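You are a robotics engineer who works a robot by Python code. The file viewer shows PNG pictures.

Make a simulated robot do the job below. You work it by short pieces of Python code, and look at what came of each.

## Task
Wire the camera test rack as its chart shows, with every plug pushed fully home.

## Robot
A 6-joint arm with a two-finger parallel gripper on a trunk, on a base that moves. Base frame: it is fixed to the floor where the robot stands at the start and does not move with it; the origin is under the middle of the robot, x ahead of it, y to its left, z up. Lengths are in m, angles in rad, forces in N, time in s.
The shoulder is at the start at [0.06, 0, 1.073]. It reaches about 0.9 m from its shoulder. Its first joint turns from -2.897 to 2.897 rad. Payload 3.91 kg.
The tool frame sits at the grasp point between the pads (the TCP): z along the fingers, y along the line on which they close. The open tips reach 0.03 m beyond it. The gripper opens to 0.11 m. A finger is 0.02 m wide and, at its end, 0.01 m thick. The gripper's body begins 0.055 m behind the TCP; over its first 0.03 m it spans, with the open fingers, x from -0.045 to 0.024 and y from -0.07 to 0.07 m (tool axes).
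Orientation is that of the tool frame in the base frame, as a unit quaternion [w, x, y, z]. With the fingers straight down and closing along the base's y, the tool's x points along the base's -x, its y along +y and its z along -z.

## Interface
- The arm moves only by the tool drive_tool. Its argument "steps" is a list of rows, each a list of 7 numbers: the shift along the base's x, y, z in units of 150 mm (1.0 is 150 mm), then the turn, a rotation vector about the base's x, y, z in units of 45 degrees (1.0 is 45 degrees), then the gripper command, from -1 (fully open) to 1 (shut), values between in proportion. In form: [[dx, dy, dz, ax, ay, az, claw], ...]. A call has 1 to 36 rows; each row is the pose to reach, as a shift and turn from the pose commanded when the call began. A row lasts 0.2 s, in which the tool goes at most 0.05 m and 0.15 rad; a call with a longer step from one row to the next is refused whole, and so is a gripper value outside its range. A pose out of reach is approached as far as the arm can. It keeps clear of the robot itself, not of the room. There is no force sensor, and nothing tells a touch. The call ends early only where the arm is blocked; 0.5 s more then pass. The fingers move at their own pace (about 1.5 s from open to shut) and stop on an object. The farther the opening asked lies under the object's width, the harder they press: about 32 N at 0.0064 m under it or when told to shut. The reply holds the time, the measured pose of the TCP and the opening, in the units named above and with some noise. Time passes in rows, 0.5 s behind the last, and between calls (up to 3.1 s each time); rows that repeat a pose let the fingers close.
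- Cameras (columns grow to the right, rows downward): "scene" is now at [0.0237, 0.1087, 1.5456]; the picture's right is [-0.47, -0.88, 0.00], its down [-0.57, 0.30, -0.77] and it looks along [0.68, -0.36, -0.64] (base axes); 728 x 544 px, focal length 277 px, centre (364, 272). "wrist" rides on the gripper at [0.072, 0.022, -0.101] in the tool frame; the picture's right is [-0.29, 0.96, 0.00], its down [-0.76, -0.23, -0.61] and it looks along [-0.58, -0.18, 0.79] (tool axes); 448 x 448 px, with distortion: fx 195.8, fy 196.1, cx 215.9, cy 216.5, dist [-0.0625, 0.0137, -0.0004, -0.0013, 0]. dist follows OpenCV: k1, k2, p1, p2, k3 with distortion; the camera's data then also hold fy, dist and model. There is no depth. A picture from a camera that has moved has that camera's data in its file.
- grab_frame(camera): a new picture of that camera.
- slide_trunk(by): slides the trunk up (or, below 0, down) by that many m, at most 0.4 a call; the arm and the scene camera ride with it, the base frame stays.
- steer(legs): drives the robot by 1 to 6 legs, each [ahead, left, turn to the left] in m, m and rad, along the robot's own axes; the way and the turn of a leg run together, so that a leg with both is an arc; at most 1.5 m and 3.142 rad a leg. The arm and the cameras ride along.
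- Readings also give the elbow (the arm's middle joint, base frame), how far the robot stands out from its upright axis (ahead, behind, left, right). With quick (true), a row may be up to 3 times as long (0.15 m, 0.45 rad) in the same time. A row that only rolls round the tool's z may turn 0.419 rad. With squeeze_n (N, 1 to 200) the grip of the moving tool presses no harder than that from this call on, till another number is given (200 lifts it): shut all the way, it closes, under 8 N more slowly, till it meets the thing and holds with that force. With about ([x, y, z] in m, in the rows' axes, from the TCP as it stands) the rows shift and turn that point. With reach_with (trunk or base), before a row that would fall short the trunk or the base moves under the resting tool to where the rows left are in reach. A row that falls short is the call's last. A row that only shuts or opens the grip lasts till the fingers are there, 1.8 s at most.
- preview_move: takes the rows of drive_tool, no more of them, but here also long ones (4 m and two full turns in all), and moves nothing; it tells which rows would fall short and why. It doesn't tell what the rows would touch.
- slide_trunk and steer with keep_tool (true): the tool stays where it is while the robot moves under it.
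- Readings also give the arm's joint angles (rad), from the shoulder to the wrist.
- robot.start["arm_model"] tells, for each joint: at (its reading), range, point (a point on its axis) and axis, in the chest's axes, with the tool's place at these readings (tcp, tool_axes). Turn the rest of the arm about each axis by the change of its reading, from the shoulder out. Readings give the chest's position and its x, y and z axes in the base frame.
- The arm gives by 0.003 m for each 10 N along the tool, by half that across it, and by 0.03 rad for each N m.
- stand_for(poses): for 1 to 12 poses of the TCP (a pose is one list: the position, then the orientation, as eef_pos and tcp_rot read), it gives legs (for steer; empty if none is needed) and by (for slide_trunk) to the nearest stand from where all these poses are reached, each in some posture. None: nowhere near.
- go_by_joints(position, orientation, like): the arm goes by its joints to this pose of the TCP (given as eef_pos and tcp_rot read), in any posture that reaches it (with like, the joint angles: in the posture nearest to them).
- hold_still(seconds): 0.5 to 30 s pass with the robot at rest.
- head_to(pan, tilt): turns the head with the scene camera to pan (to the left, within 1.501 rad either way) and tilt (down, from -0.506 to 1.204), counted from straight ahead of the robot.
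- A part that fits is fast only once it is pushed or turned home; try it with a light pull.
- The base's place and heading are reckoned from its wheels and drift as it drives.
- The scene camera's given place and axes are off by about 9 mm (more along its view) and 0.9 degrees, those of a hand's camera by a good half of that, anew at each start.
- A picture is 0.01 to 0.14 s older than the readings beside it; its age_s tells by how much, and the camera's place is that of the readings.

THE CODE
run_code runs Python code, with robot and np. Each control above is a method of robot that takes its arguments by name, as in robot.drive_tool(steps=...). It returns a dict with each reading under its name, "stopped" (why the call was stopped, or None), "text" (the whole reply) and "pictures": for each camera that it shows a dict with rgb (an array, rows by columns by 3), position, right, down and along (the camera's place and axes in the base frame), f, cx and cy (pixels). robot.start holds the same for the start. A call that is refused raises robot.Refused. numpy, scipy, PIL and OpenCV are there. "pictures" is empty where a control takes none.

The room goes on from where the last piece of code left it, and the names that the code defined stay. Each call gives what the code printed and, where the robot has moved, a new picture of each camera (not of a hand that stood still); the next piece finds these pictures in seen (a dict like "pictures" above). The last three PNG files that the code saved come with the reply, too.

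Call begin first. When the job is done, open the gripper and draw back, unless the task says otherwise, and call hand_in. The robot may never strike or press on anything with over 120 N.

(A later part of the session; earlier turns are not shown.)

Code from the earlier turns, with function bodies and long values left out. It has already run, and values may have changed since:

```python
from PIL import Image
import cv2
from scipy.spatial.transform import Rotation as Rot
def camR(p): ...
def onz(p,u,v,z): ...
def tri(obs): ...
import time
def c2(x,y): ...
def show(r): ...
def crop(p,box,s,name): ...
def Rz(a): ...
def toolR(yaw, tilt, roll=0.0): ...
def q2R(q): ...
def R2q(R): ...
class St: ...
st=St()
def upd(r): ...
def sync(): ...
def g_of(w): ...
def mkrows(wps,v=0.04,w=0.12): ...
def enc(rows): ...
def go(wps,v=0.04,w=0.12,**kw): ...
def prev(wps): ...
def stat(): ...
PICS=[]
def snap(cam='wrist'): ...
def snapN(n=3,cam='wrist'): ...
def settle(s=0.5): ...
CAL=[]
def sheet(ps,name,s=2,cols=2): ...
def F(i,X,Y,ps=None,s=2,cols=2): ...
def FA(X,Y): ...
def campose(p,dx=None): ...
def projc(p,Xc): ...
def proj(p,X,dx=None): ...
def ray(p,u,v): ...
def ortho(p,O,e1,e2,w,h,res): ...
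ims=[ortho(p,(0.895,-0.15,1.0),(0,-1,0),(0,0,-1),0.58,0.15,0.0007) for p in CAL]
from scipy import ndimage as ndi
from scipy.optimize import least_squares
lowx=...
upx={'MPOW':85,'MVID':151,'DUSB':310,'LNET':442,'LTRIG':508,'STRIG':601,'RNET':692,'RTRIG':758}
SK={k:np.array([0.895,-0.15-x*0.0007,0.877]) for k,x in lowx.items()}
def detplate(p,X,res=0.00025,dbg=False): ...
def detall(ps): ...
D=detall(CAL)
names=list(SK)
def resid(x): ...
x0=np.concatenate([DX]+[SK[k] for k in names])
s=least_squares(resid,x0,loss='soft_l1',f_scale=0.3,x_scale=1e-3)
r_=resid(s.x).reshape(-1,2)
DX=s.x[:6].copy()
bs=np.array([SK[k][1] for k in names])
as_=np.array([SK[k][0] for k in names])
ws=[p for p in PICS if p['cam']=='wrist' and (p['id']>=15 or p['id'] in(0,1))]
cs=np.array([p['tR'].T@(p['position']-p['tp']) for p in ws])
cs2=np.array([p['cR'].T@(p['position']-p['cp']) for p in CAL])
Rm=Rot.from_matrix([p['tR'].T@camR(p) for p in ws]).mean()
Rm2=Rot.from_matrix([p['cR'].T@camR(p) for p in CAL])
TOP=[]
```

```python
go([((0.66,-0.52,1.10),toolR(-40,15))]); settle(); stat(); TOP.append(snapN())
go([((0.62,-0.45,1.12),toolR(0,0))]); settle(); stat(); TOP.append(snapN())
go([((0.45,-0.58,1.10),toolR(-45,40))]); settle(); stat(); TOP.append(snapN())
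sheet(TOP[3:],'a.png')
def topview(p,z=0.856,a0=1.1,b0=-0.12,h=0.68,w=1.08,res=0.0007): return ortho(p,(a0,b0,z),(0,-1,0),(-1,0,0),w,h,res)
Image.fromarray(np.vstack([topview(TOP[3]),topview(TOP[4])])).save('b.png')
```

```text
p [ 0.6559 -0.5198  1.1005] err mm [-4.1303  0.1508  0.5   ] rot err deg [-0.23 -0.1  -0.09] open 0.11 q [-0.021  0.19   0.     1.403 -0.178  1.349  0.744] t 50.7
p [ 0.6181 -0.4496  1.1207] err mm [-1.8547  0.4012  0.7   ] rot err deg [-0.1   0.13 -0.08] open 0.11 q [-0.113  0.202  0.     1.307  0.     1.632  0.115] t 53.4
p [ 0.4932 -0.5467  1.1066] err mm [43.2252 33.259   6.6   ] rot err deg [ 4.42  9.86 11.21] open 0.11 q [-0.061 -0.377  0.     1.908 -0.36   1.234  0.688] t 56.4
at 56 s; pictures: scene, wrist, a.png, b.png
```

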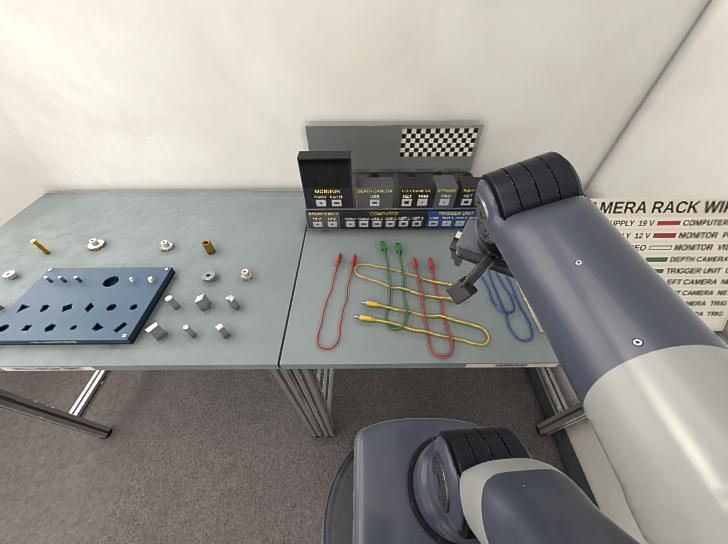

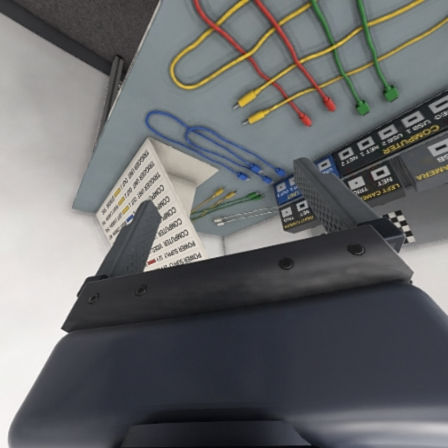

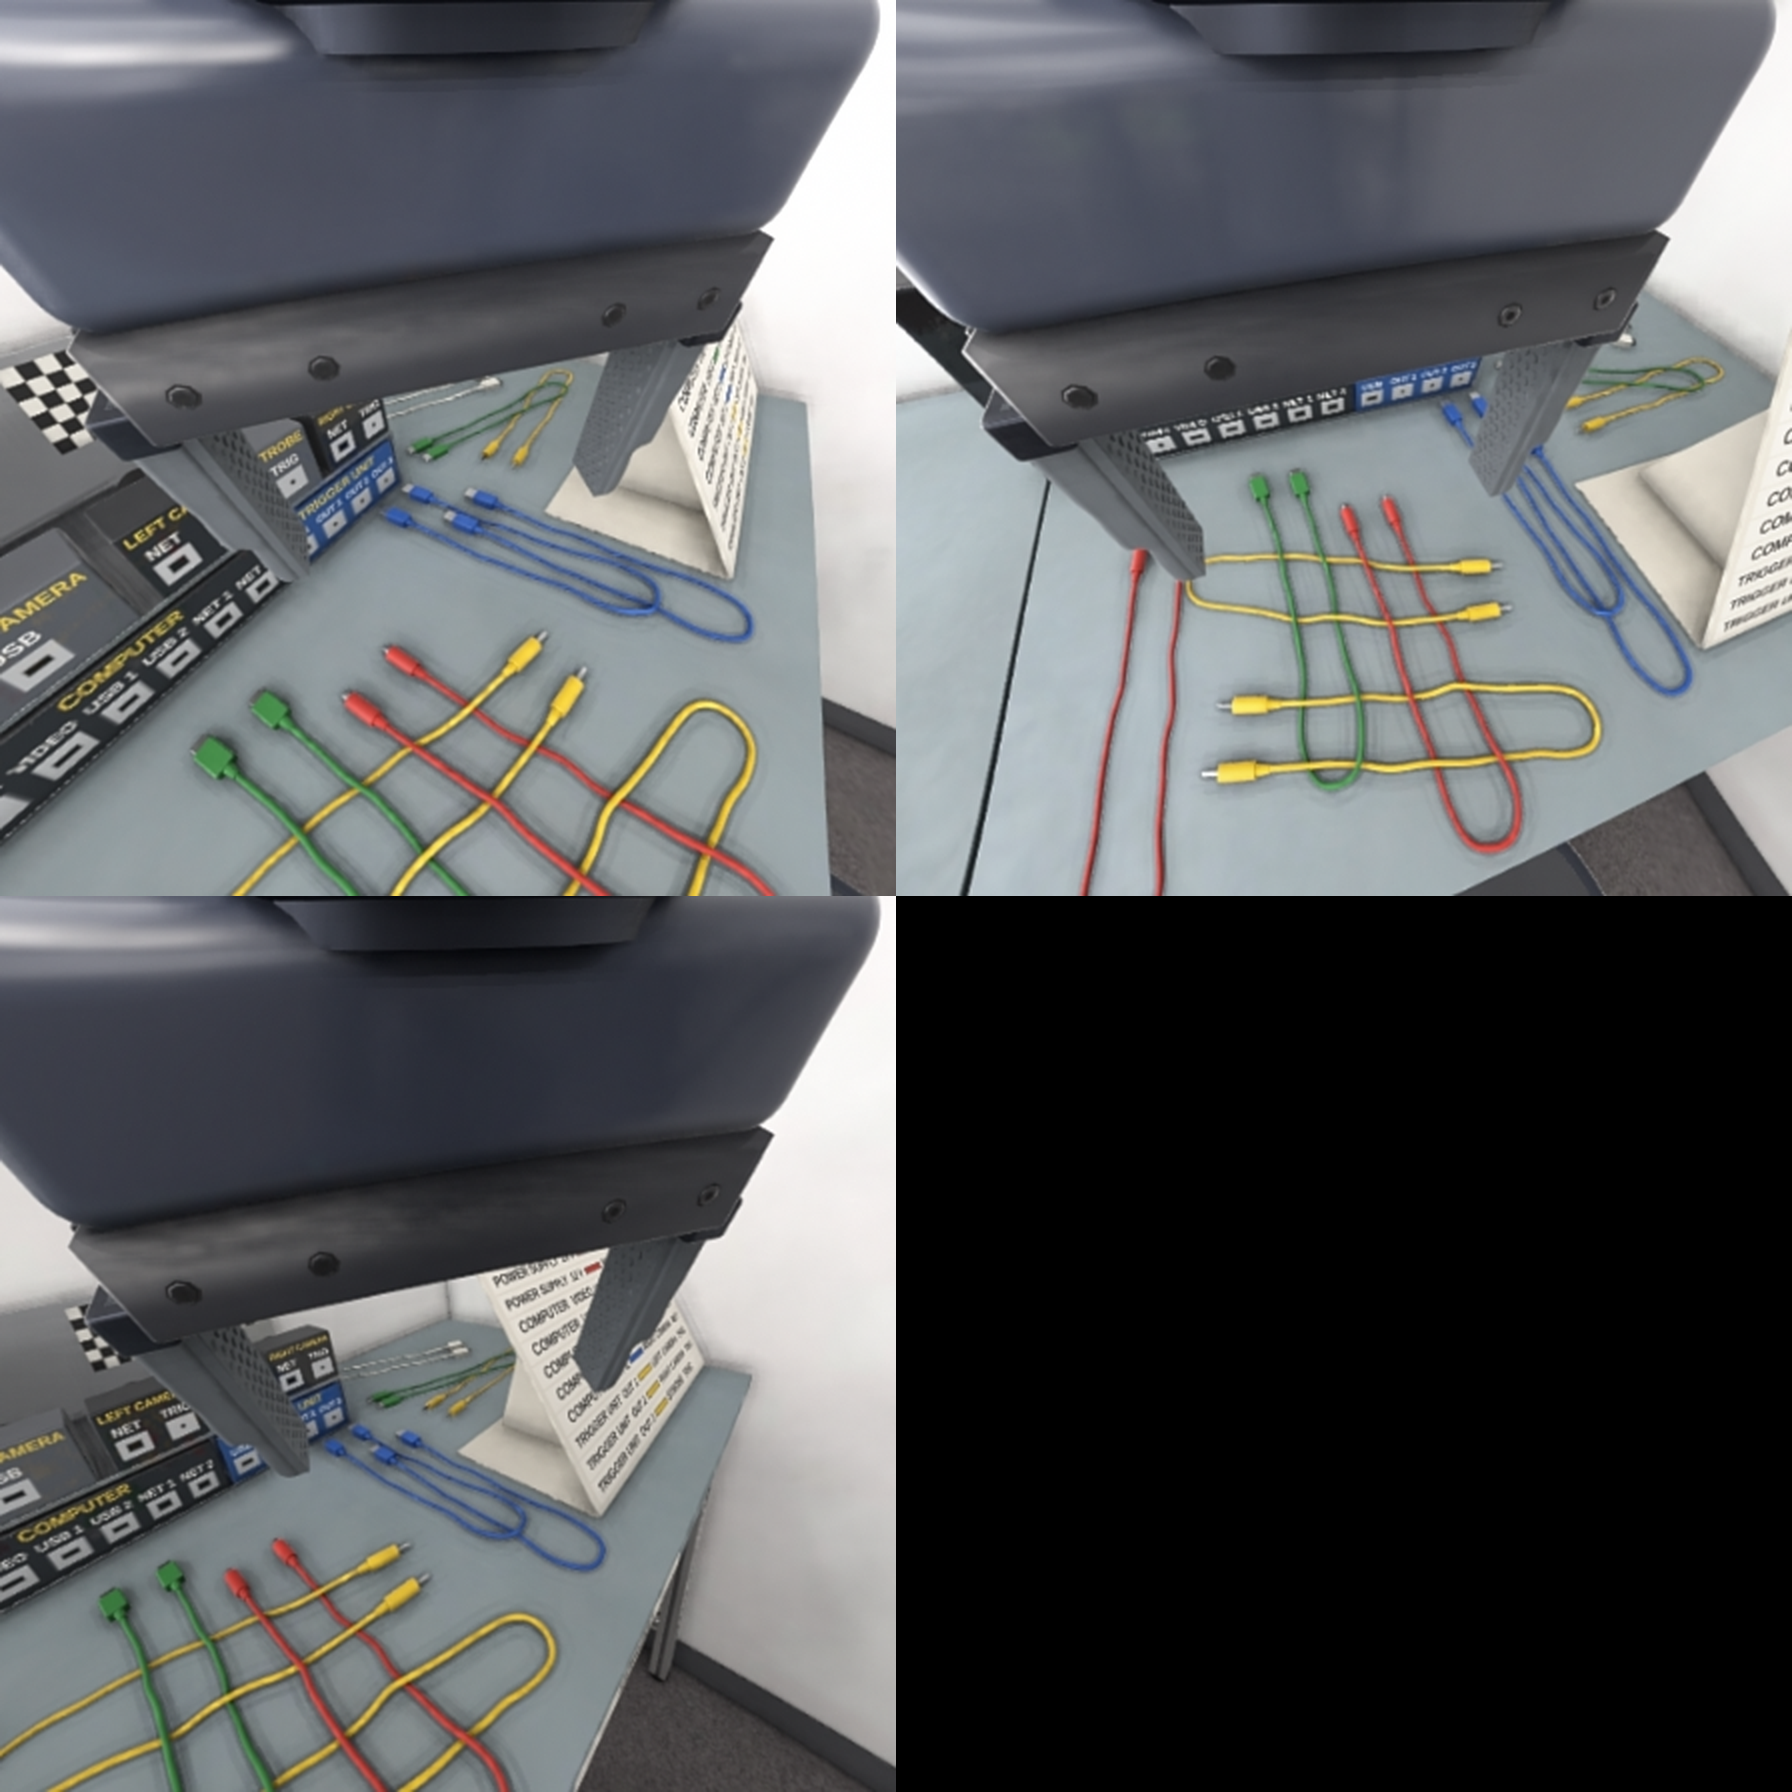

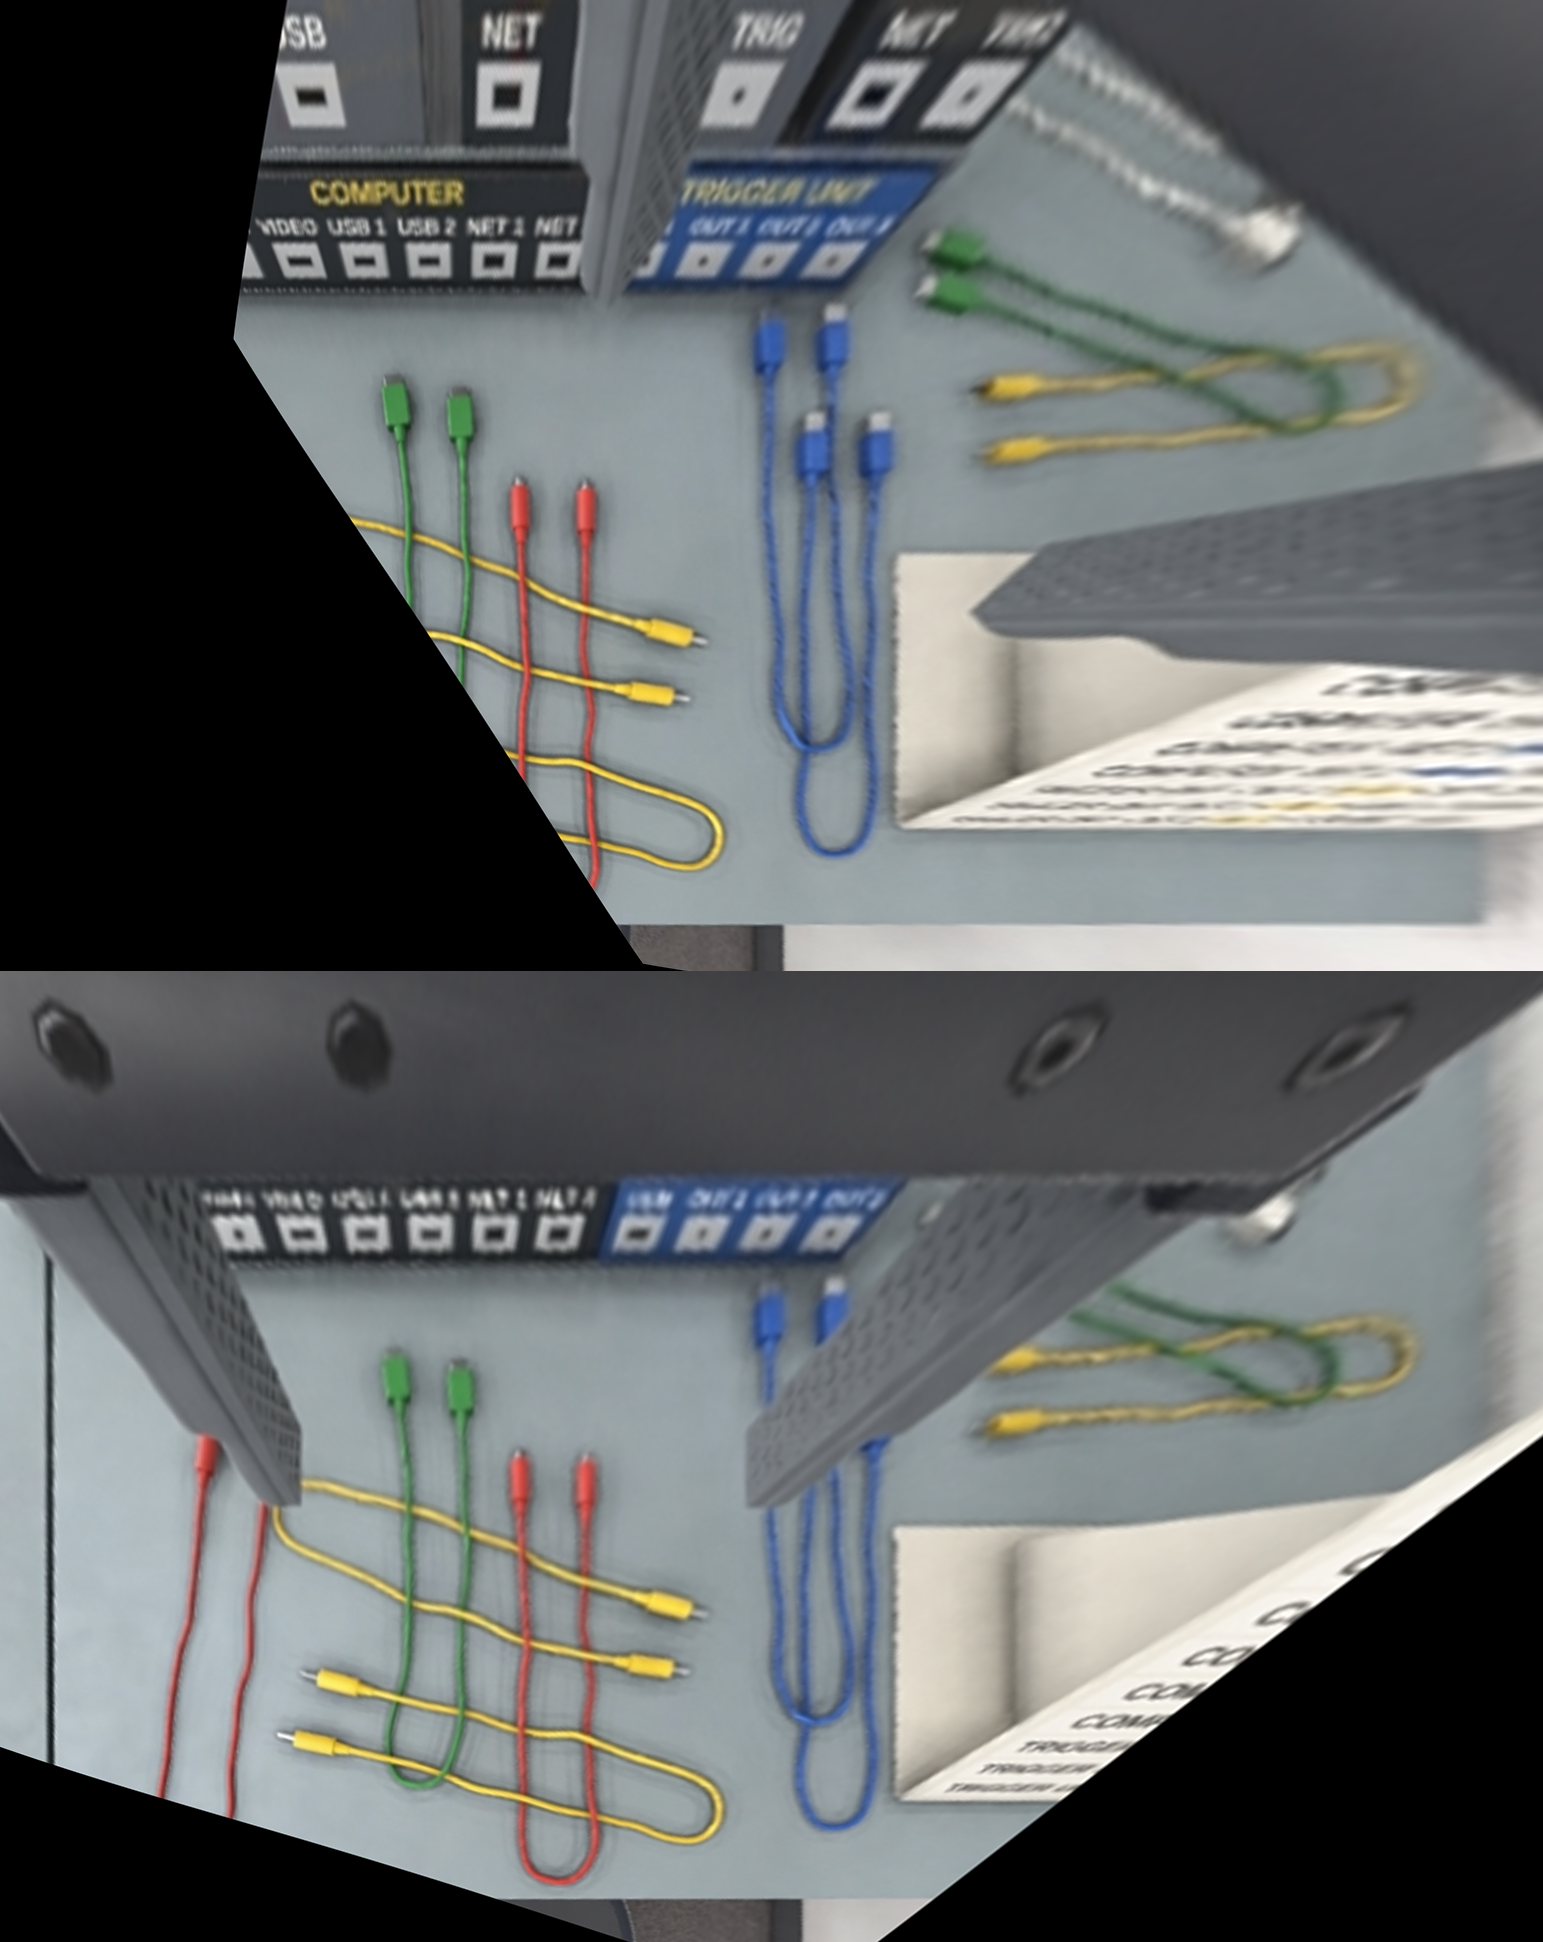

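```python
C0=np.array([0.0722,0.0212,-0.1015]); 
RC0=np.array([[-0.2902,-0.7599,-0.5817],[0.957,-0.2306,-0.1761],[-0.0003,-0.6078,0.7941]]);U,_,Vt=np.linalg.svd(RC0);RC0=U@Vt
def toolpose(p):
    o,R=campose(p,np.zeros(6)); Rt=R@RC0.T; return o-Rt@C0,Rt
def go(wps,v=0.04,w=0.12,tol=0.008,**kw):
    rows=mkrows(wps,v,w)
    while rows:
        ch,rows=rows[:36],rows[36:]
        r=upd(robot.drive_tool(steps=enc(ch),**kw)); st.grip=ch[-1][2]
        e=np.linalg.norm(st.p-ch[-1][0]); er=Rot.from_matrix(st.R@ch[-1][1].T).magnitude()
        if r['stopped'] or e>tol or er>0.05:
            print('SHORT/STOPPED',e,er,r['stopped'],r['text']); sync(); raise RuntimeError('move short')
        st.cp=ch[-1][0].copy();st.cR=ch[-1][1].copy()
    return r
def grip(w=None,g=None,n=1,**kw):
    g=g_of(w) if g is None else g
    return go([(None,None,g)]*n,**kw)
sync()
go([((0.66,-0.35,1.05),toolR(0,20))]); stat()
FG=[]
for w in (0.11,0.04,0.02,0.0):
    grip(w);settle();FG.append(snapN());print(w,st.open)
def toolproj(p,Xt):
    tp,tR=toolpose(p); return proj(p,np.asarray(Xt)@tR.T+tp)
def overlay(p,polys,box=None,s=6,flip=True):
    if box is None: box=(0,0,p['rgb'].shape[1],p['rgb'].shape[0])
    x0,y0,x1,y1=[int(b) for b in box]
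    im=np.array(Image.fromarray(p['rgb']).crop((x0,y0,x1,y1)).resize(((x1-x0)*s,(y1-y0)*s),Image.BICUBIC))
    for uv,col in polys:
        q=((np.asarray(uv).reshape(-1,2)-[x0,y0]+0.5)*s-0.5)
        if len(q)==1: cv2.circle(im,tuple(int(round(c*16)) for c in q[0]),3*16,col,1,cv2.LINE_AA,4)
        else: cv2.polylines(im,[np.round(q*16).astype(np.int32)],False,col,1,cv2.LINE_AA,4)
    return im[::-1,::-1].copy() if (flip and p['cam']=='wrist') else im
def fingerpolys(p,w=None):
    w=p['open'] if w is None else w
    out=[]
    for sg in(-1,1):
        y=sg*w/2
        out.append((toolproj(p,[[0.01,y,-0.03],[0.01,y,0.03],[-0.01,y,0.03],[-0.01,y,-0.03]]),(255,0,0)))
        out.append((toolproj(p,[[0.01,y,0.03],[0.01,y+sg*0.01,0.03],[0.01,y+sg*0.01,0.01]]),(0,255,0)))
    return out
ims=[overlay(p,fingerpolys(p),(130,140,330,260),4) for p in FG]
Image.fromarray(np.vstack([np.hstack(ims[:2]),np.hstack(ims[2:])])).save('a.png')
```

```text
p [ 0.6629 -0.3478  1.0494] err mm [ 2.8879  2.153  -0.6   ] rot err deg [-0.26  0.07 -0.02] open 0.11 q [-0.389  0.236  0.     1.524 -0.15   1.063  0.44 ] t 58.9
0.11 0.11
0.04 0.0402
0.02 0.0196
0.0 0.0002
at 64 s; pictures: scene, wrist, a.png
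```

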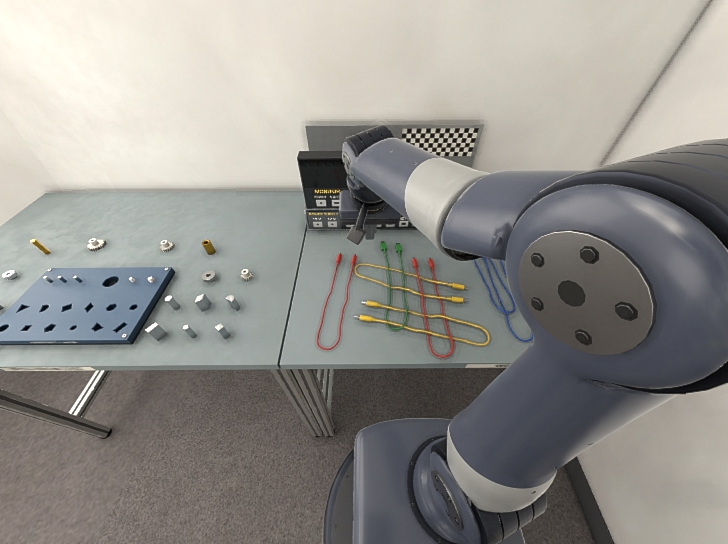

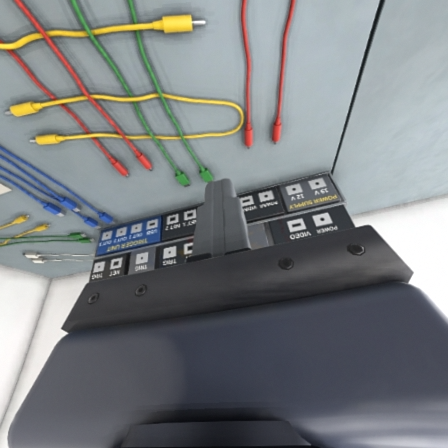

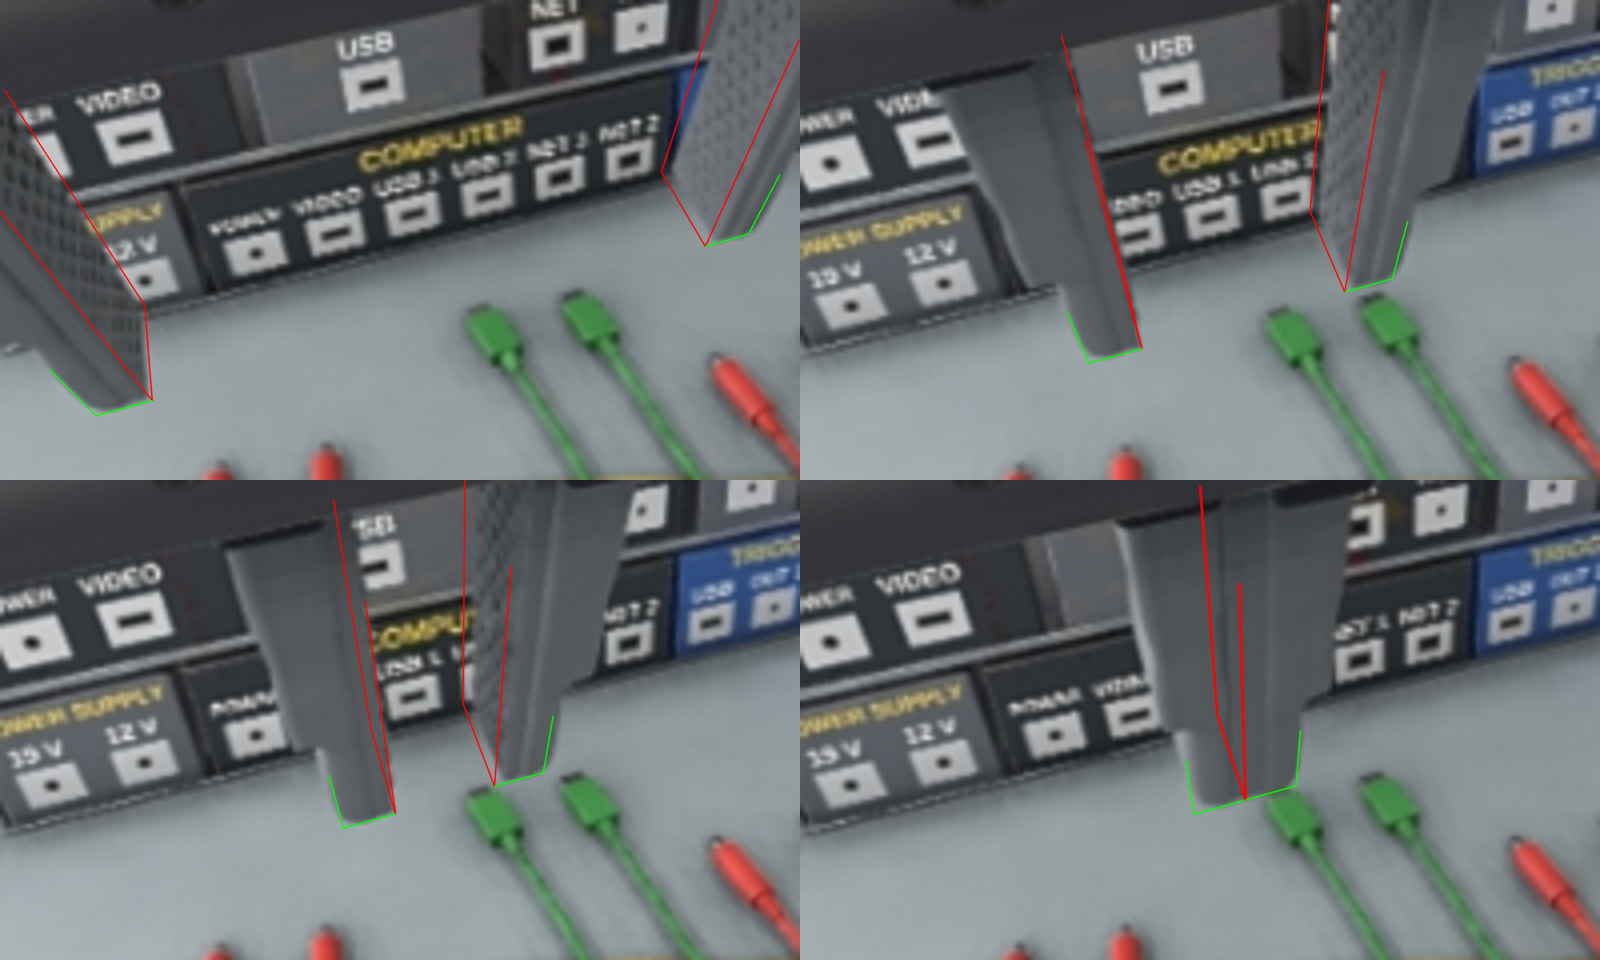

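```python
def anchor(p=None):
    p=p or snap(); st.cp,st.cR=toolpose(p); return p
grip(0.11); anchor()
CL=[]
for pos,R in [((0.76,-0.29,0.915),toolR(0,20)),((0.765,-0.29,0.915),toolR(0,-15)),((0.74,-0.32,0.915),toolR(-70,10)),((0.81,-0.42,0.915),toolR(0,0)),((0.79,-0.44,0.915),toolR(-70,10)),((0.79,-0.40,0.915),toolR(60,10))]:
    go([(pos,R)]); settle(); p=snapN(); CL.append(p); tp,tR=toolpose(p); print((tp-st.cp)*1e3,np.degrees(Rot.from_matrix(tR@st.cR.T).as_rotvec()))
def sheet2(ps,name,s=2,cols=2,rows=(0,270)):
    ims=[np.array(Image.fromarray(p['rgb'][rows[0]:rows[1]][::-1,::-1]).resize((448*s,(rows[1]-rows[0])*s),Image.LANCZOS)) for p in ps]
    while len(ims)%cols: ims.append(np.zeros_like(ims[0]))
    Image.fromarray(np.vstack([np.hstack(ims[i:i+cols]) for i in range(0,len(ims),cols)])).save(name)
sheet2(CL,'a.png')
```

```text
[-2.1816 -2.4668  1.3863] [-0.1738 -0.1155  0.0927]
[-2.2566  0.5909  1.8542] [-0.0959 -0.0617  0.1753]
[-0.2301  0.0946  0.1699] [-0.2369 -0.0826 -0.1408]
[-0.6384  0.9049  0.5941] [ 0.013   0.0008 -0.2002]
[-0.4302  0.2191  1.0282] [-0.1604  0.0289  0.0822]
[-1.8691  2.5603  1.3707] [ 0.0298 -0.0519  0.1147]
at 84 s; pictures: scene, wrist, a.png
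```

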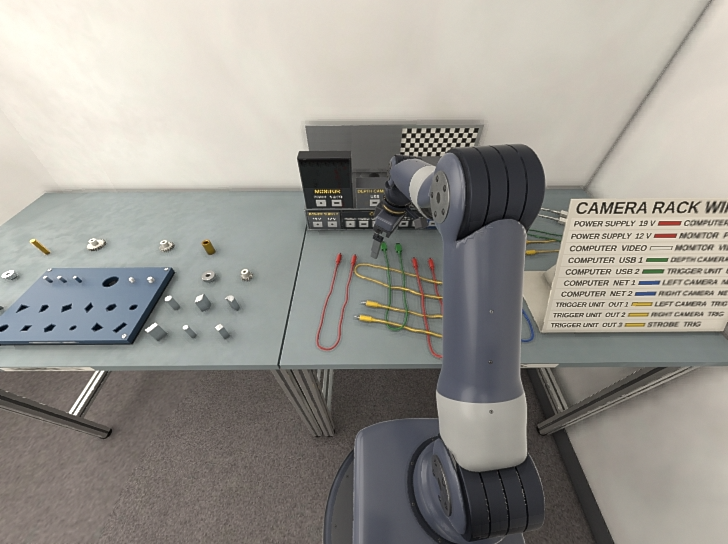

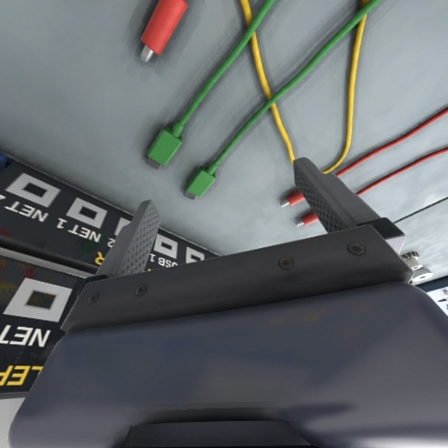

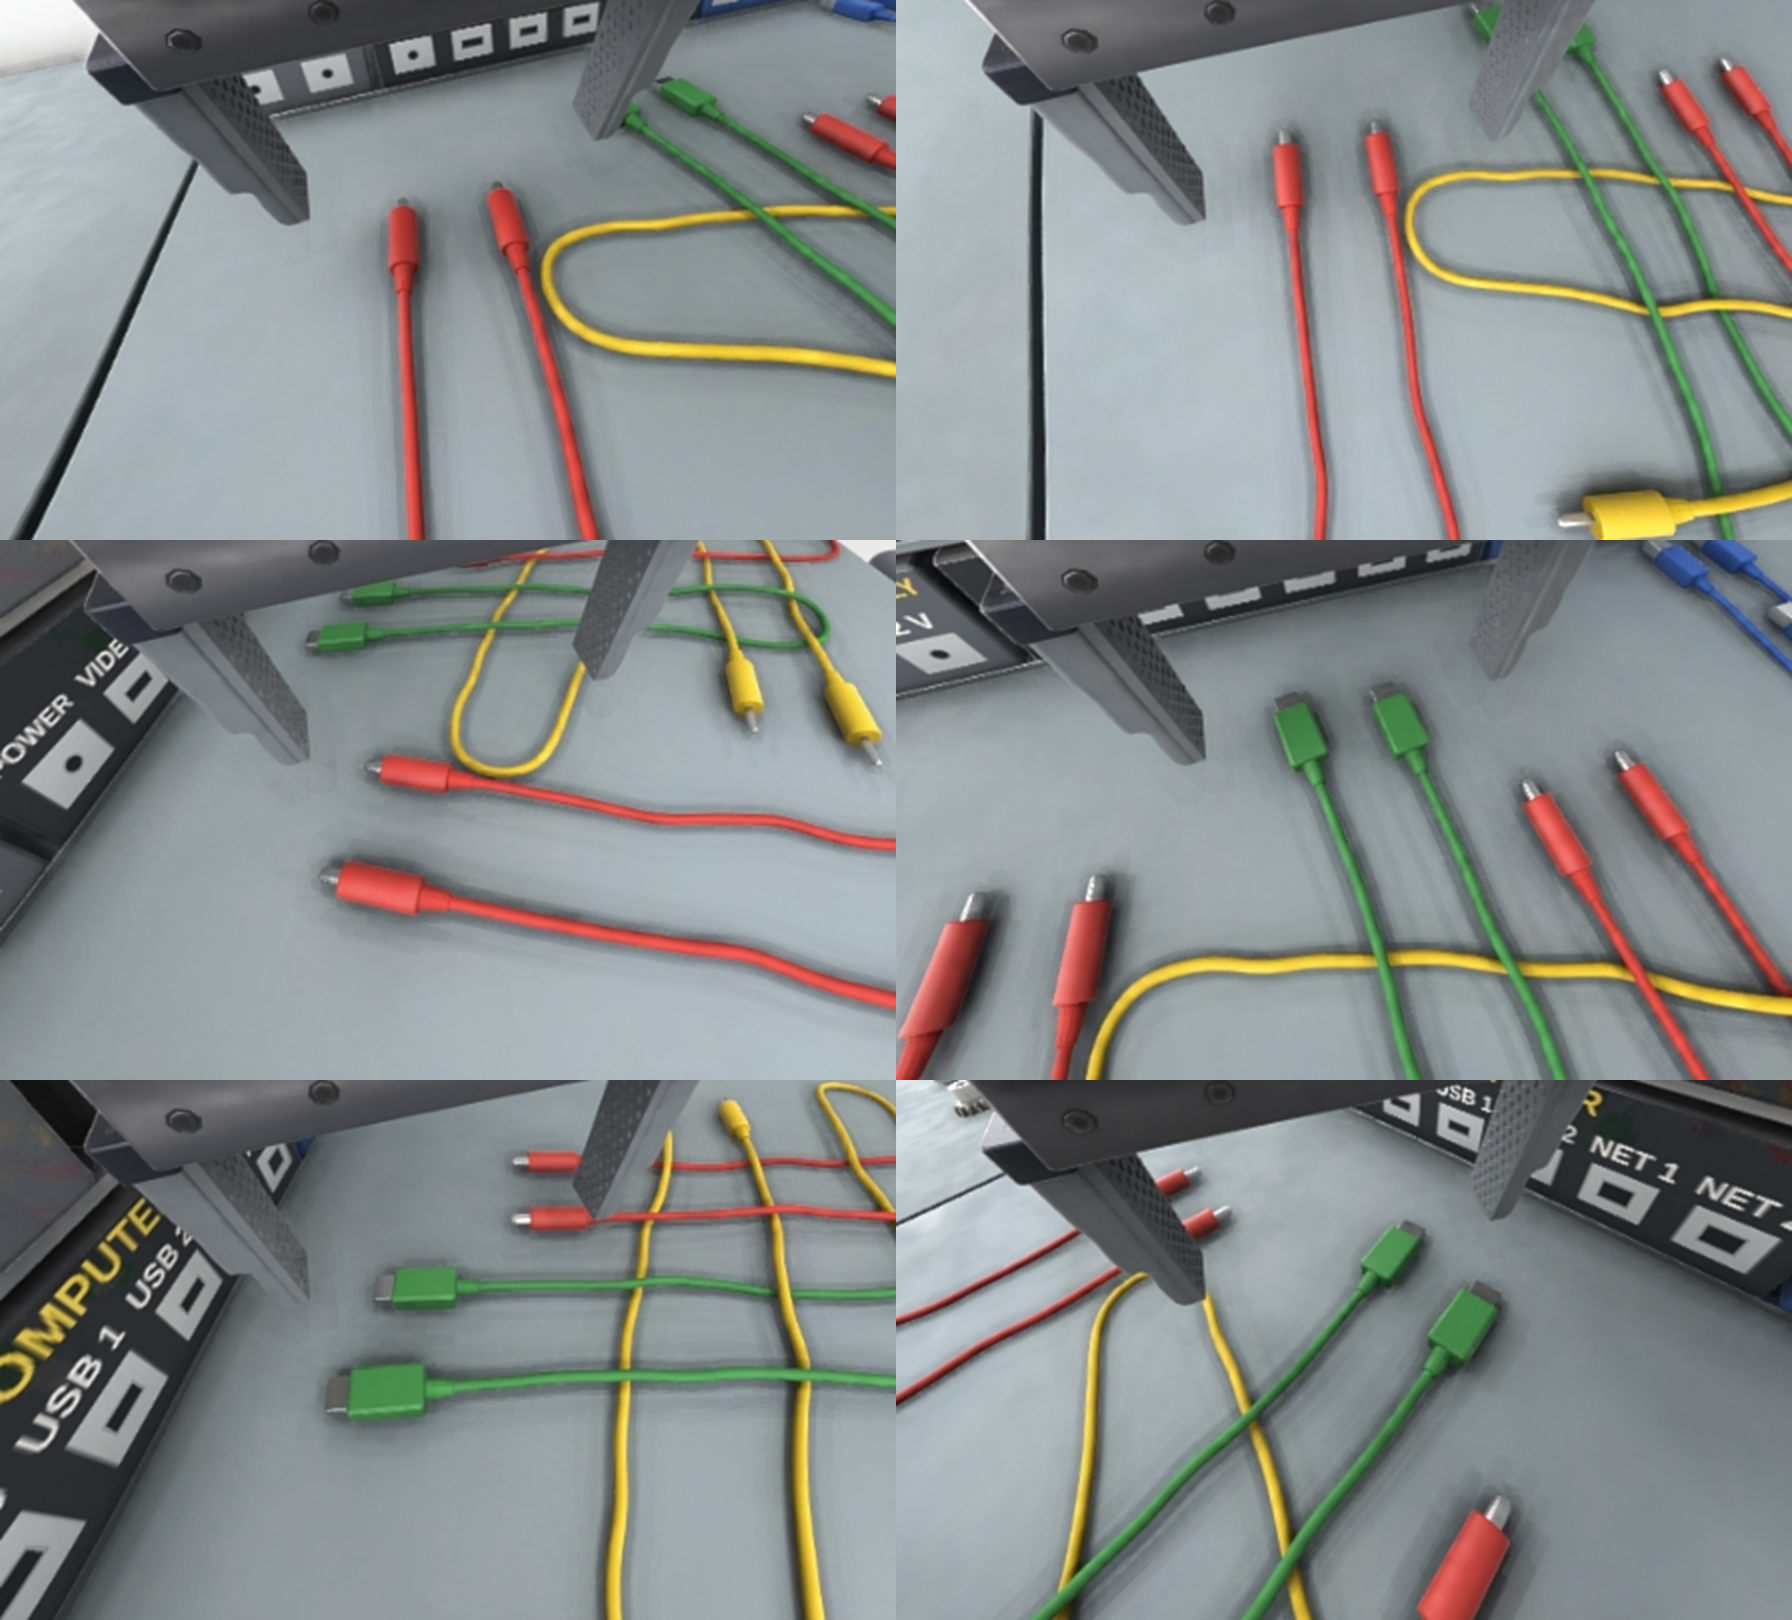

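```python
def chroma(rgb,col):
    a=rgb.astype(np.float32);R,G,B=a[...,0],a[...,1],a[...,2]
    if col=='red': return (R-G)-0.6*np.maximum(G-B,0)+6
    if col=='green': return np.minimum(G-R-6,(G-B)*1.1+3)
    if col=='yellow': return np.minimum(R,G)-B+6
    if col=='blue': return B-np.maximum(R,G)-4
    if col=='white': return (R-B+8)*3+np.maximum(R-170,0)
def softmask(p,col):
    key='m_'+col
    if key not in p:
        c=chroma(p['rgb'],col); mx=ndi.maximum_filter(ndi.gaussian_filter(c,0.6),5)
        p[key]=np.clip(c/np.maximum(mx*0.9,35),0,1)
    return p[key]
DIM={'red':dict(L=.028,w=.012,h=.012,tl=.010,tw=.0055,th=.0055,round=True),
     'yellow':dict(L=.028,w=.014,h=.014,tl=.012,tw=.004,th=.004,round=True),
     'green':dict(L=.027,w=.017,h=.009,tl=.010,tw=.012,th=.0045,round=False),
     'blue':dict(L=.028,w=.017,h=.013,tl=.012,tw=.012,th=.008,round=False),
     'white':dict(L=.028,w=.021,h=.011,tl=.010,tw=.014,th=.0045,round=False)}
def ring(x,w,h,rnd,c=0.0012):
    if rnd:
        t=np.linspace(0,2*np.pi,20,endpoint=False); return np.stack([np.full(20,x),w/2*np.cos(t),h/2*np.sin(t)],1)
    return np.array([[x,sy*(w/2-a),sz*(h/2-b)] for sy,sz,ab in((1,1,0),(-1,1,1),(-1,-1,0),(1,-1,1)) for a,b in (((0,c),(c,0)) if ab==0 else ((c,0),(0,c)))])
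def parts(d):
    body=np.vstack([ring(0,d['w'],d['h'],d['round']),ring(-d['L'],d['w'],d['h'],d['round'])])
    rel=np.vstack([ring(-d['L'],.0076,.0076,True),ring(-d['L']-.011,.0056,.0056,True)])
    cab=np.vstack([ring(-d['L']-.011,.0045,.0045,True),ring(-d['L']-.018,.0045,.0045,True)])
    tip=np.vstack([ring(0,d['tw'],d['th'],d['round'],.0003),ring(d['tl'],d['tw'],d['th'],d['round'],.0003)])
    return body,rel,cab,tip
def plugR(yaw,pitch,roll): # degrees; pitch>0 = tip up
    return Rot.from_euler('ZYX',[yaw,-pitch,roll],degrees=True).as_matrix()
def plugang(R): e=Rot.from_matrix(R).as_euler('ZYX',degrees=True); return np.array([e[0],-e[1],e[2]])
def hull(uv):
    idx=cv2.convexHull(uv.astype(np.float32),returnPoints=False)[:,0]; return uv[idx]
def sdist(H,P):
    E=np.roll(H,-1,0)-H; l=np.linalg.norm(E,axis=1); k=l>1e-6;H=H[k];E=E[k];l=l[k]
    N=np.stack([E[:,1],-E[:,0]],1)/l[:,None]
    if ((H.mean(0)-H)*N).sum()>0: N=-N
    return (P@N.T-(H*N).sum(1)).max(1)
def gripmask(p):
    if 'gm' in p: return p['gm']
    m=np.zeros(p['rgb'].shape[:2],np.uint8)
    if p['cam']=='wrist':
        w=p['open']
        for sg in(-1,1):
            for (z0,z1,t0,t1) in((0.03,-0.001,0.0105,0.012),(-0.001,-0.045,0.016,0.018)):
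                pts=[[x,sg*(w/2+t),z] for x in(-.0105,.0105) for z,tt in((z0,t0),(z1,t1)) for t in(0,tt)]
                cv2.fillConvexPoly(m,np.round(hull(toolproj(p,pts))*16).astype(np.int32),1,cv2.LINE_8,4)
        cv2.fillPoly(m,[np.array([[0,447],[0,400],[60,328],[84,276],[150,268],[230,253],[300,238],[385,215],[408,232],[415,280],[447,310],[447,447]])],1)
    p['gm']=m>0; return p['gm']
def fitplug(ps,col,X,ang,free='xyzYP',dims=False,prior=None,d=None,it=2,occl=True,verbose=True):
    d=dict(d or DIM[col]); X=np.array(X,float);ang=np.array(ang,float)
    keys='xyzYPR'; idx=[keys.index(c) for c in free]
    base=np.concatenate([X*1e3,ang]); dk=(['L','w'] if d['round'] else ['L','w','h']) if dims else []
    v=np.concatenate([base[idx],[d[k]*1e3 for k in dk]])
    def unpack(v):
        b=base.copy();b[idx]=v[:len(idx)];dd=dict(d)
        for k,x in zip(dk,v[len(idx):]): dd[k]=x/1e3
        if dd['round']: dd['h']=dd['w']
        return b,dd
    for itn in range(it+1):
        marg,sig=((12,2.0),(6,0.8),(4,0.55))[min(itn+2-it,2)]
        b,dd=unpack(v);R=plugR(*b[3:]);pt=parts(dd);data=[]
        for p in ps:
            o,Rc=campose(p)
            if (b[:3]/1e3-o)@Rc[:,2]<0.03: continue
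            uv=proj(p,np.vstack(pt[:2])@R.T+b[:3]/1e3);H=hull(uv);Hh,Ww=p['rgb'].shape[:2]
            x0,y0=np.maximum(np.floor(uv.min(0))-marg,0).astype(int);x1,y1=np.minimum(np.ceil(uv.max(0))+marg,[Ww-1,Hh-1]).astype(int)
            if x1<=x0 or y1<=y0: continue
            P=np.stack(np.meshgrid(np.arange(x0,x1+1),np.arange(y0,y1+1)),-1).reshape(-1,2)
            k=sdist(H,P)<marg
            if occl: k&=~ndi.binary_dilation(gripmask(p),iterations=1)[P[:,1],P[:,0]]
            P=P[k]
            if len(P)<30: continue
            m=softmask(p,col)
            if sig>1: m=ndi.gaussian_filter(m,sig)
            data.append((p,P.astype(float),m[P[:,1],P[:,0]]))
        def res(v):
            b,dd=unpack(v);R=plugR(*b[3:]);pt=parts(dd);out=[]
            for p,P,m in data:
                sd=np.min([sdist(hull(proj(p,q@R.T+b[:3]/1e3)),P) for q in pt[:3]],axis=0)
                out.append(1/(1+np.exp(np.clip(sd/(sig*0.6),-30,30)))-m)
            if prior is not None: out.append(np.atleast_1d(prior(b)))
            return np.concatenate(out)
        s=least_squares(res,v,loss='soft_l1',f_scale=0.25,diff_step=None,x_scale=1.0,max_nfev=25,jac=lambda v:numjac(res,v))
        v=s.x
    b,dd=unpack(v)
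    if verbose: print(col,'X',b[:3].round(2),'ang',b[3:].round(1),{k:round(dd[k]*1e3,2) for k in dk},'rms',round(float(np.sqrt((s.fun**2).mean())),3),'views',len(data))
    return dict(col=col,X=b[:3]/1e3,R=plugR(*b[3:]),ang=b[3:],d=dd)
def numjac(f,v,h=0.05):
    f0=f(v);return np.stack([(f(v+h*np.eye(len(v))[i])-f0)/h for i in range(len(v))],1)
def plugpolys(p,pl):
    out=[]
    for q,c in zip(parts(pl['d']),((255,255,255),(255,255,255),None,(0,255,255))):
        if c is None: continue
        H=hull(proj(p,q@pl['R'].T+pl['X']));out.append((np.vstack([H,H[:1]]),c if pl['col']!='white' or c[0]==0 else (255,0,0)))
    return out
def plugview(p,pl,half=32,s=6,extra=[]):
    c=proj(p,pl['X']-pl['R'][:,0]*0.012); c=np.clip(np.round(c),-100,900)
    return overlay(p,plugpolys(p,pl)+extra,(c[0]-half,c[1]-half,c[0]+half,c[1]+half),s)
def save(ims,name,cols=4):
    ims=list(ims);h=max(i.shape[0] for i in ims);w=max(i.shape[1] for i in ims)
    ims=[np.pad(i,((0,h-i.shape[0]),(0,w-i.shape[1]),(0,0))) for i in ims]
    cols=min(cols,len(ims))
    while len(ims)%cols: ims.append(np.zeros_like(ims[0]))
    Image.fromarray(np.vstack([np.hstack(ims[i:i+cols]) for i in range(0,len(ims),cols)])).save(name)
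t0=time.time()
r1a=fitplug(CL[:3]+TOP[:1],'red',(0.765,-0.263,0.857),(-5,0,0),dims=True)
r1b=fitplug(CL[:4]+TOP[:1],'red',(0.762,-0.308,0.857),(-5,0,0),dims=True)
g1a=fitplug(CL[3:]+TOP[1:2],'green',(0.83,-0.396,0.855),(5,0,0),free='xyzYPR',dims=True)
g1b=fitplug(CL[3:]+TOP[1:2],'green',(0.822,-0.441,0.855),(0,0,0),free='xyzYPR',dims=True)
print(time.time()-t0)
save([plugview(p,r1a) for p in CL[:3]+TOP[:1]]+[plugview(p,g1a) for p in CL[3:]+TOP[1:2]],'a.png')
```

```text
red X [ 777.51 -266.75  855.98] ang [-7.4  3.7  0. ] {'L': np.float64(30.13), 'w': np.float64(12.11)} rms 0.166 views 4
red X [ 770.88 -310.43  856.3 ] ang [-7.6 -0.4  0. ] {'L': np.float64(28.45), 'w': np.float64(12.14)} rms 0.159 views 5
green X [ 825.96 -394.82  857.46] ang [7.3 0.3 0.9] {'L': np.float64(26.54), 'w': np.float64(16.77), 'h': np.float64(8.11)} rms 0.123 views 4
green X [ 817.43 -440.22  856.9 ] ang [ 3.1 -0.8  3. ] {'L': np.float64(25.89), 'w': np.float64(16.53), 'h': np.float64(10.07)} rms 0.118 views 4
22.502382516860962
at 84 s; pictures: a.png
```

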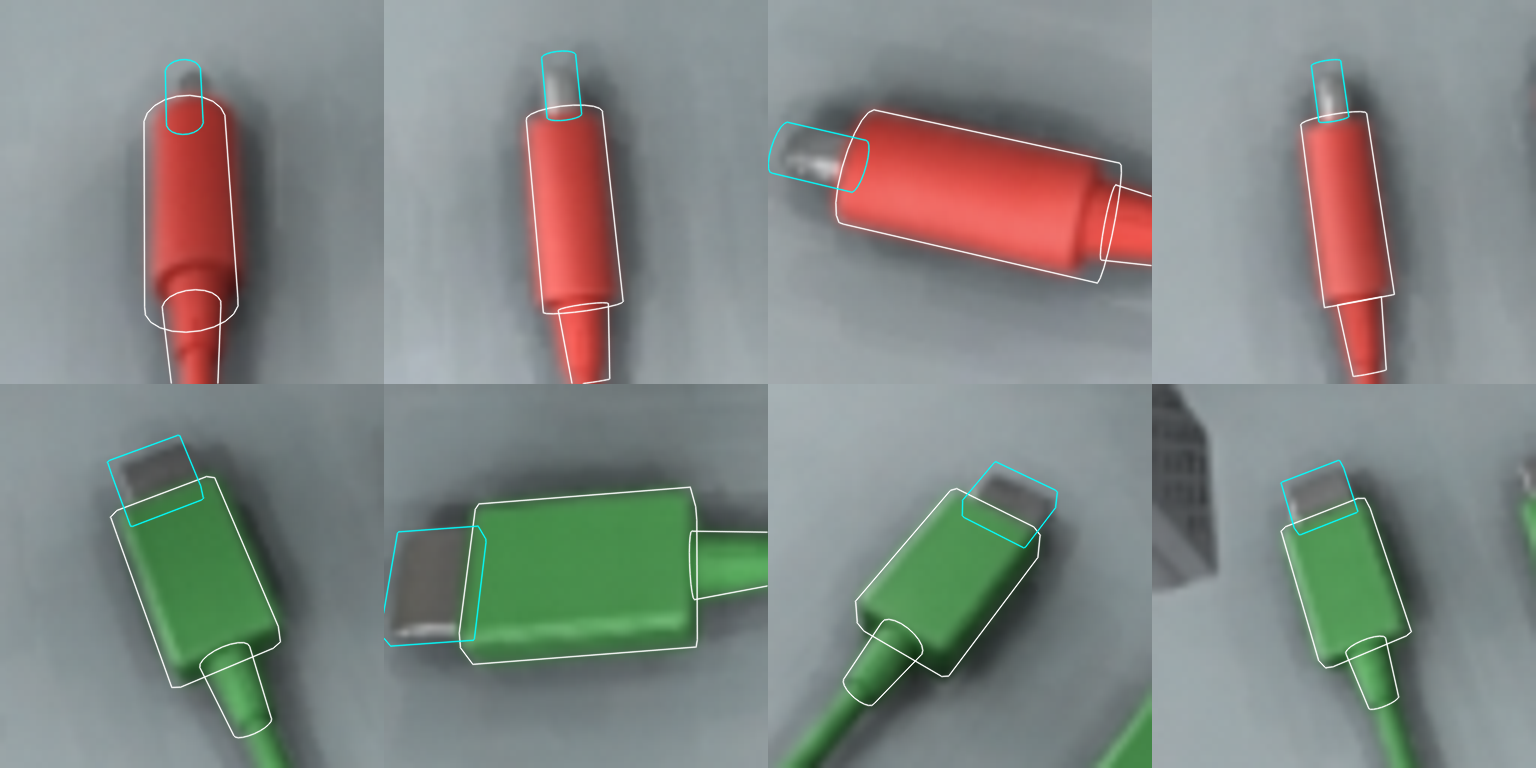

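```python
def fitplug(ps,col,X,ang,free='xyzYP',dims=False,prior=None,d=None,it=2,occl=True,verbose=True,shift=None):
    d=dict(d or DIM[col]); X=np.array(X,float);ang=np.array(ang,float)
    keys='xyzYPR'; idx=[keys.index(c) for c in free]
    if shift is None: shift=len(ps)>1
    base=np.concatenate([X*1e3,ang]); dk=(['L','w'] if d['round'] else ['L','w','h']) if dims else []
    n0=len(idx)+len(dk)
    v=np.concatenate([base[idx],[d[k]*1e3 for k in dk],np.zeros(2*len(ps) if shift else 0)])
    def unpack(v):
        b=base.copy();b[idx]=v[:len(idx)];dd=dict(d)
        for k,x in zip(dk,v[len(idx):]): dd[k]=x/1e3
        if dd['round']: dd['h']=dd['w']
        return b,dd
    for itn in range(it+1):
        marg,sig=((12,2.0),(6,0.8),(4,0.6))[max(min(itn+2-it,2),0)]
        b,dd=unpack(v);R=plugR(*b[3:]);pt=parts(dd);data=[]
        for ip,p in enumerate(ps):
            o,Rc=campose(p)
            if (b[:3]/1e3-o)@Rc[:,2]<0.03: continue
            uv=proj(p,np.vstack(pt[:2])@R.T+b[:3]/1e3)+(v[n0+2*ip:n0+2*ip+2] if shift else 0);H=hull(uv);Hh,Ww=p['rgb'].shape[:2]
            x0,y0=np.maximum(np.floor(uv.min(0))-marg,0).astype(int);x1,y1=np.minimum(np.ceil(uv.max(0))+marg,[Ww-1,Hh-1]).astype(int)
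            if x1<=x0 or y1<=y0: continue
            P=np.stack(np.meshgrid(np.arange(x0,x1+1),np.arange(y0,y1+1)),-1).reshape(-1,2)
            k=sdist(H,P)<marg
            if occl: k&=~ndi.binary_dilation(gripmask(p),iterations=1)[P[:,1],P[:,0]]
            P=P[k]
            if len(P)<30: continue
            m=softmask(p,col)
            if sig>1: m=ndi.gaussian_filter(m,sig)
            data.append((p,P.astype(float),m[P[:,1],P[:,0]],ip,o,Rc))
        def res(v):
            b,dd=unpack(v);R=plugR(*b[3:]);pt=parts(dd);out=[]
            for p,P,m,ip,o,Rc in data:
                Q=P-v[n0+2*ip:n0+2*ip+2] if shift else P
                sd=np.min([sdist(hull(projc(p,(q@R.T+b[:3]/1e3-o)@Rc)),Q) for q in pt[:3]],axis=0)
                e=1/(1+np.exp(np.clip(sd/(sig*0.6),-30,30)))-m
                out.append(e/(1+(e/0.35)**2)**0.25)
            if shift: out.append(v[n0:]*1.0)
            if prior is not None: out.append(np.atleast_1d(prior(b)))
            return np.concatenate(out)
        s=least_squares(res,v,x_scale=1.0,max_nfev=15,ftol=1e-4,xtol=1e-6,jac=lambda v:numjac(res,v))
        v=s.x
    b,dd=unpack(v)
    if verbose: print(col,'X',b[:3].round(2),'ang',b[3:].round(1),{k:float(round(dd[k]*1e3,2)) for k in dk},'rms',round(float(np.sqrt((s.fun**2).mean())),3),'views',len(data),'sh',v[n0:].round(1))
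    return dict(col=col,X=b[:3]/1e3,R=plugR(*b[3:]),ang=b[3:],d=dd)
t0=time.time()
r1a=fitplug(CL[:3]+TOP[:1],'red',r1a['X'],(-7,0,0),dims=True)
r1b=fitplug(CL[:4]+TOP[:1],'red',r1b['X'],(-7,0,0),dims=True)
r2a=fitplug([CL[3],CL[4],CL[5],TOP[1],CAL[3]],'red',(0.762,-0.483,0.856),(0,0,0),dims=True)
g1a=fitplug(CL[3:]+TOP[1:2]+CAL[9:10],'green',g1a['X'],(7,0,0),free='xyzYPR',dims=True)
g1b=fitplug(CL[3:]+TOP[1:2]+CAL[9:10],'green',g1b['X'],(3,0,0),free='xyzYPR',dims=True)
y2a=fitplug([CL[2],TOP[2],CL[1],TOP[4]],'yellow',(0.604,-0.343,0.857),(75,0,0),dims=True)
y1a=fitplug([CAL[0],TOP[2],TOP[1],TOP[3]],'yellow',(0.653,-0.603,0.857),(-103,0,0),dims=True)
print(time.time()-t0)
p=CL[2]; q=dict(p); q['rgb']=np.repeat((softmask(p,'red')*255).astype(np.uint8)[...,None],3,2)
save([plugview(p,r1a),plugview(q,r1a),plugview(CL[2],y2a),plugview(TOP[2],y2a),plugview(CAL[0],y1a),plugview(TOP[1],y1a),plugview(CL[5],r2a),plugview(CL[4],g1b)],'a.png')
```

```text
red X [ 777.18 -266.65  855.51] ang [-7.8  0.4  0. ] {'L': 28.11, 'w': 12.21} rms 0.094 views 4 sh [-1.5  0.6  0.4 -0.6  0.6  0.4  0.1 -0.6]
red X [ 770.93 -310.48  856.13] ang [-7.7 -0.3  0. ] {'L': 28.42, 'w': 12.13} rms 0.1 views 5 sh [-1.7  0.4  0.1 -0.7  0.4 -0.1  0.2  0.3  0.  -0.6]
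red X [ 756.22 -481.9   858.01] ang [ 1.5 -0.2  0. ] {'L': 28.02, 'w': 12.13} rms 0.089 views 5 sh [-0.2  0.6  0.  -0.3  0.2 -0.3 -0.2 -0.3 -0.8 -0.1]
green X [ 826.67 -394.48  856.96] ang [ 7.3  1.1 -2.9] {'L': 27.09, 'w': 17.12, 'h': 6.35} rms 0.096 views 5 sh [-1.   0.5 -0.3  0.6  0.4  0.2 -0.  -0.4 -0.6  0.1]
green X [ 818.1  -439.77  857.43] ang [ 3.3  0.7 -9.4] {'L': 26.93, 'w': 17.22, 'h': 6.19} rms 0.097 views 5 sh [-0.9  0.6  0.   0.1 -0.  -0.  -0.5 -0.3 -0.3  0. ]
yellow X [ 606.14 -343.13  858.06] ang [75.4 -1.6  0. ] {'L': 27.72, 'w': 12.12} rms 0.121 views 4 sh [ 1.1 -0.5 -1.   0.5  0.2 -1.2 -0.7 -0.6]
yellow X [ 652.53 -598.05  859.06] ang [-104.2   -1.9    0. ] {'L': 27.66, 'w': 12.09} rms 0.102 views 4 sh [-0.7 -0.9 -0.   0.4  0.1  0.4  0.4  0.7]
34.35382437705994
at 84 s; pictures: a.png
```

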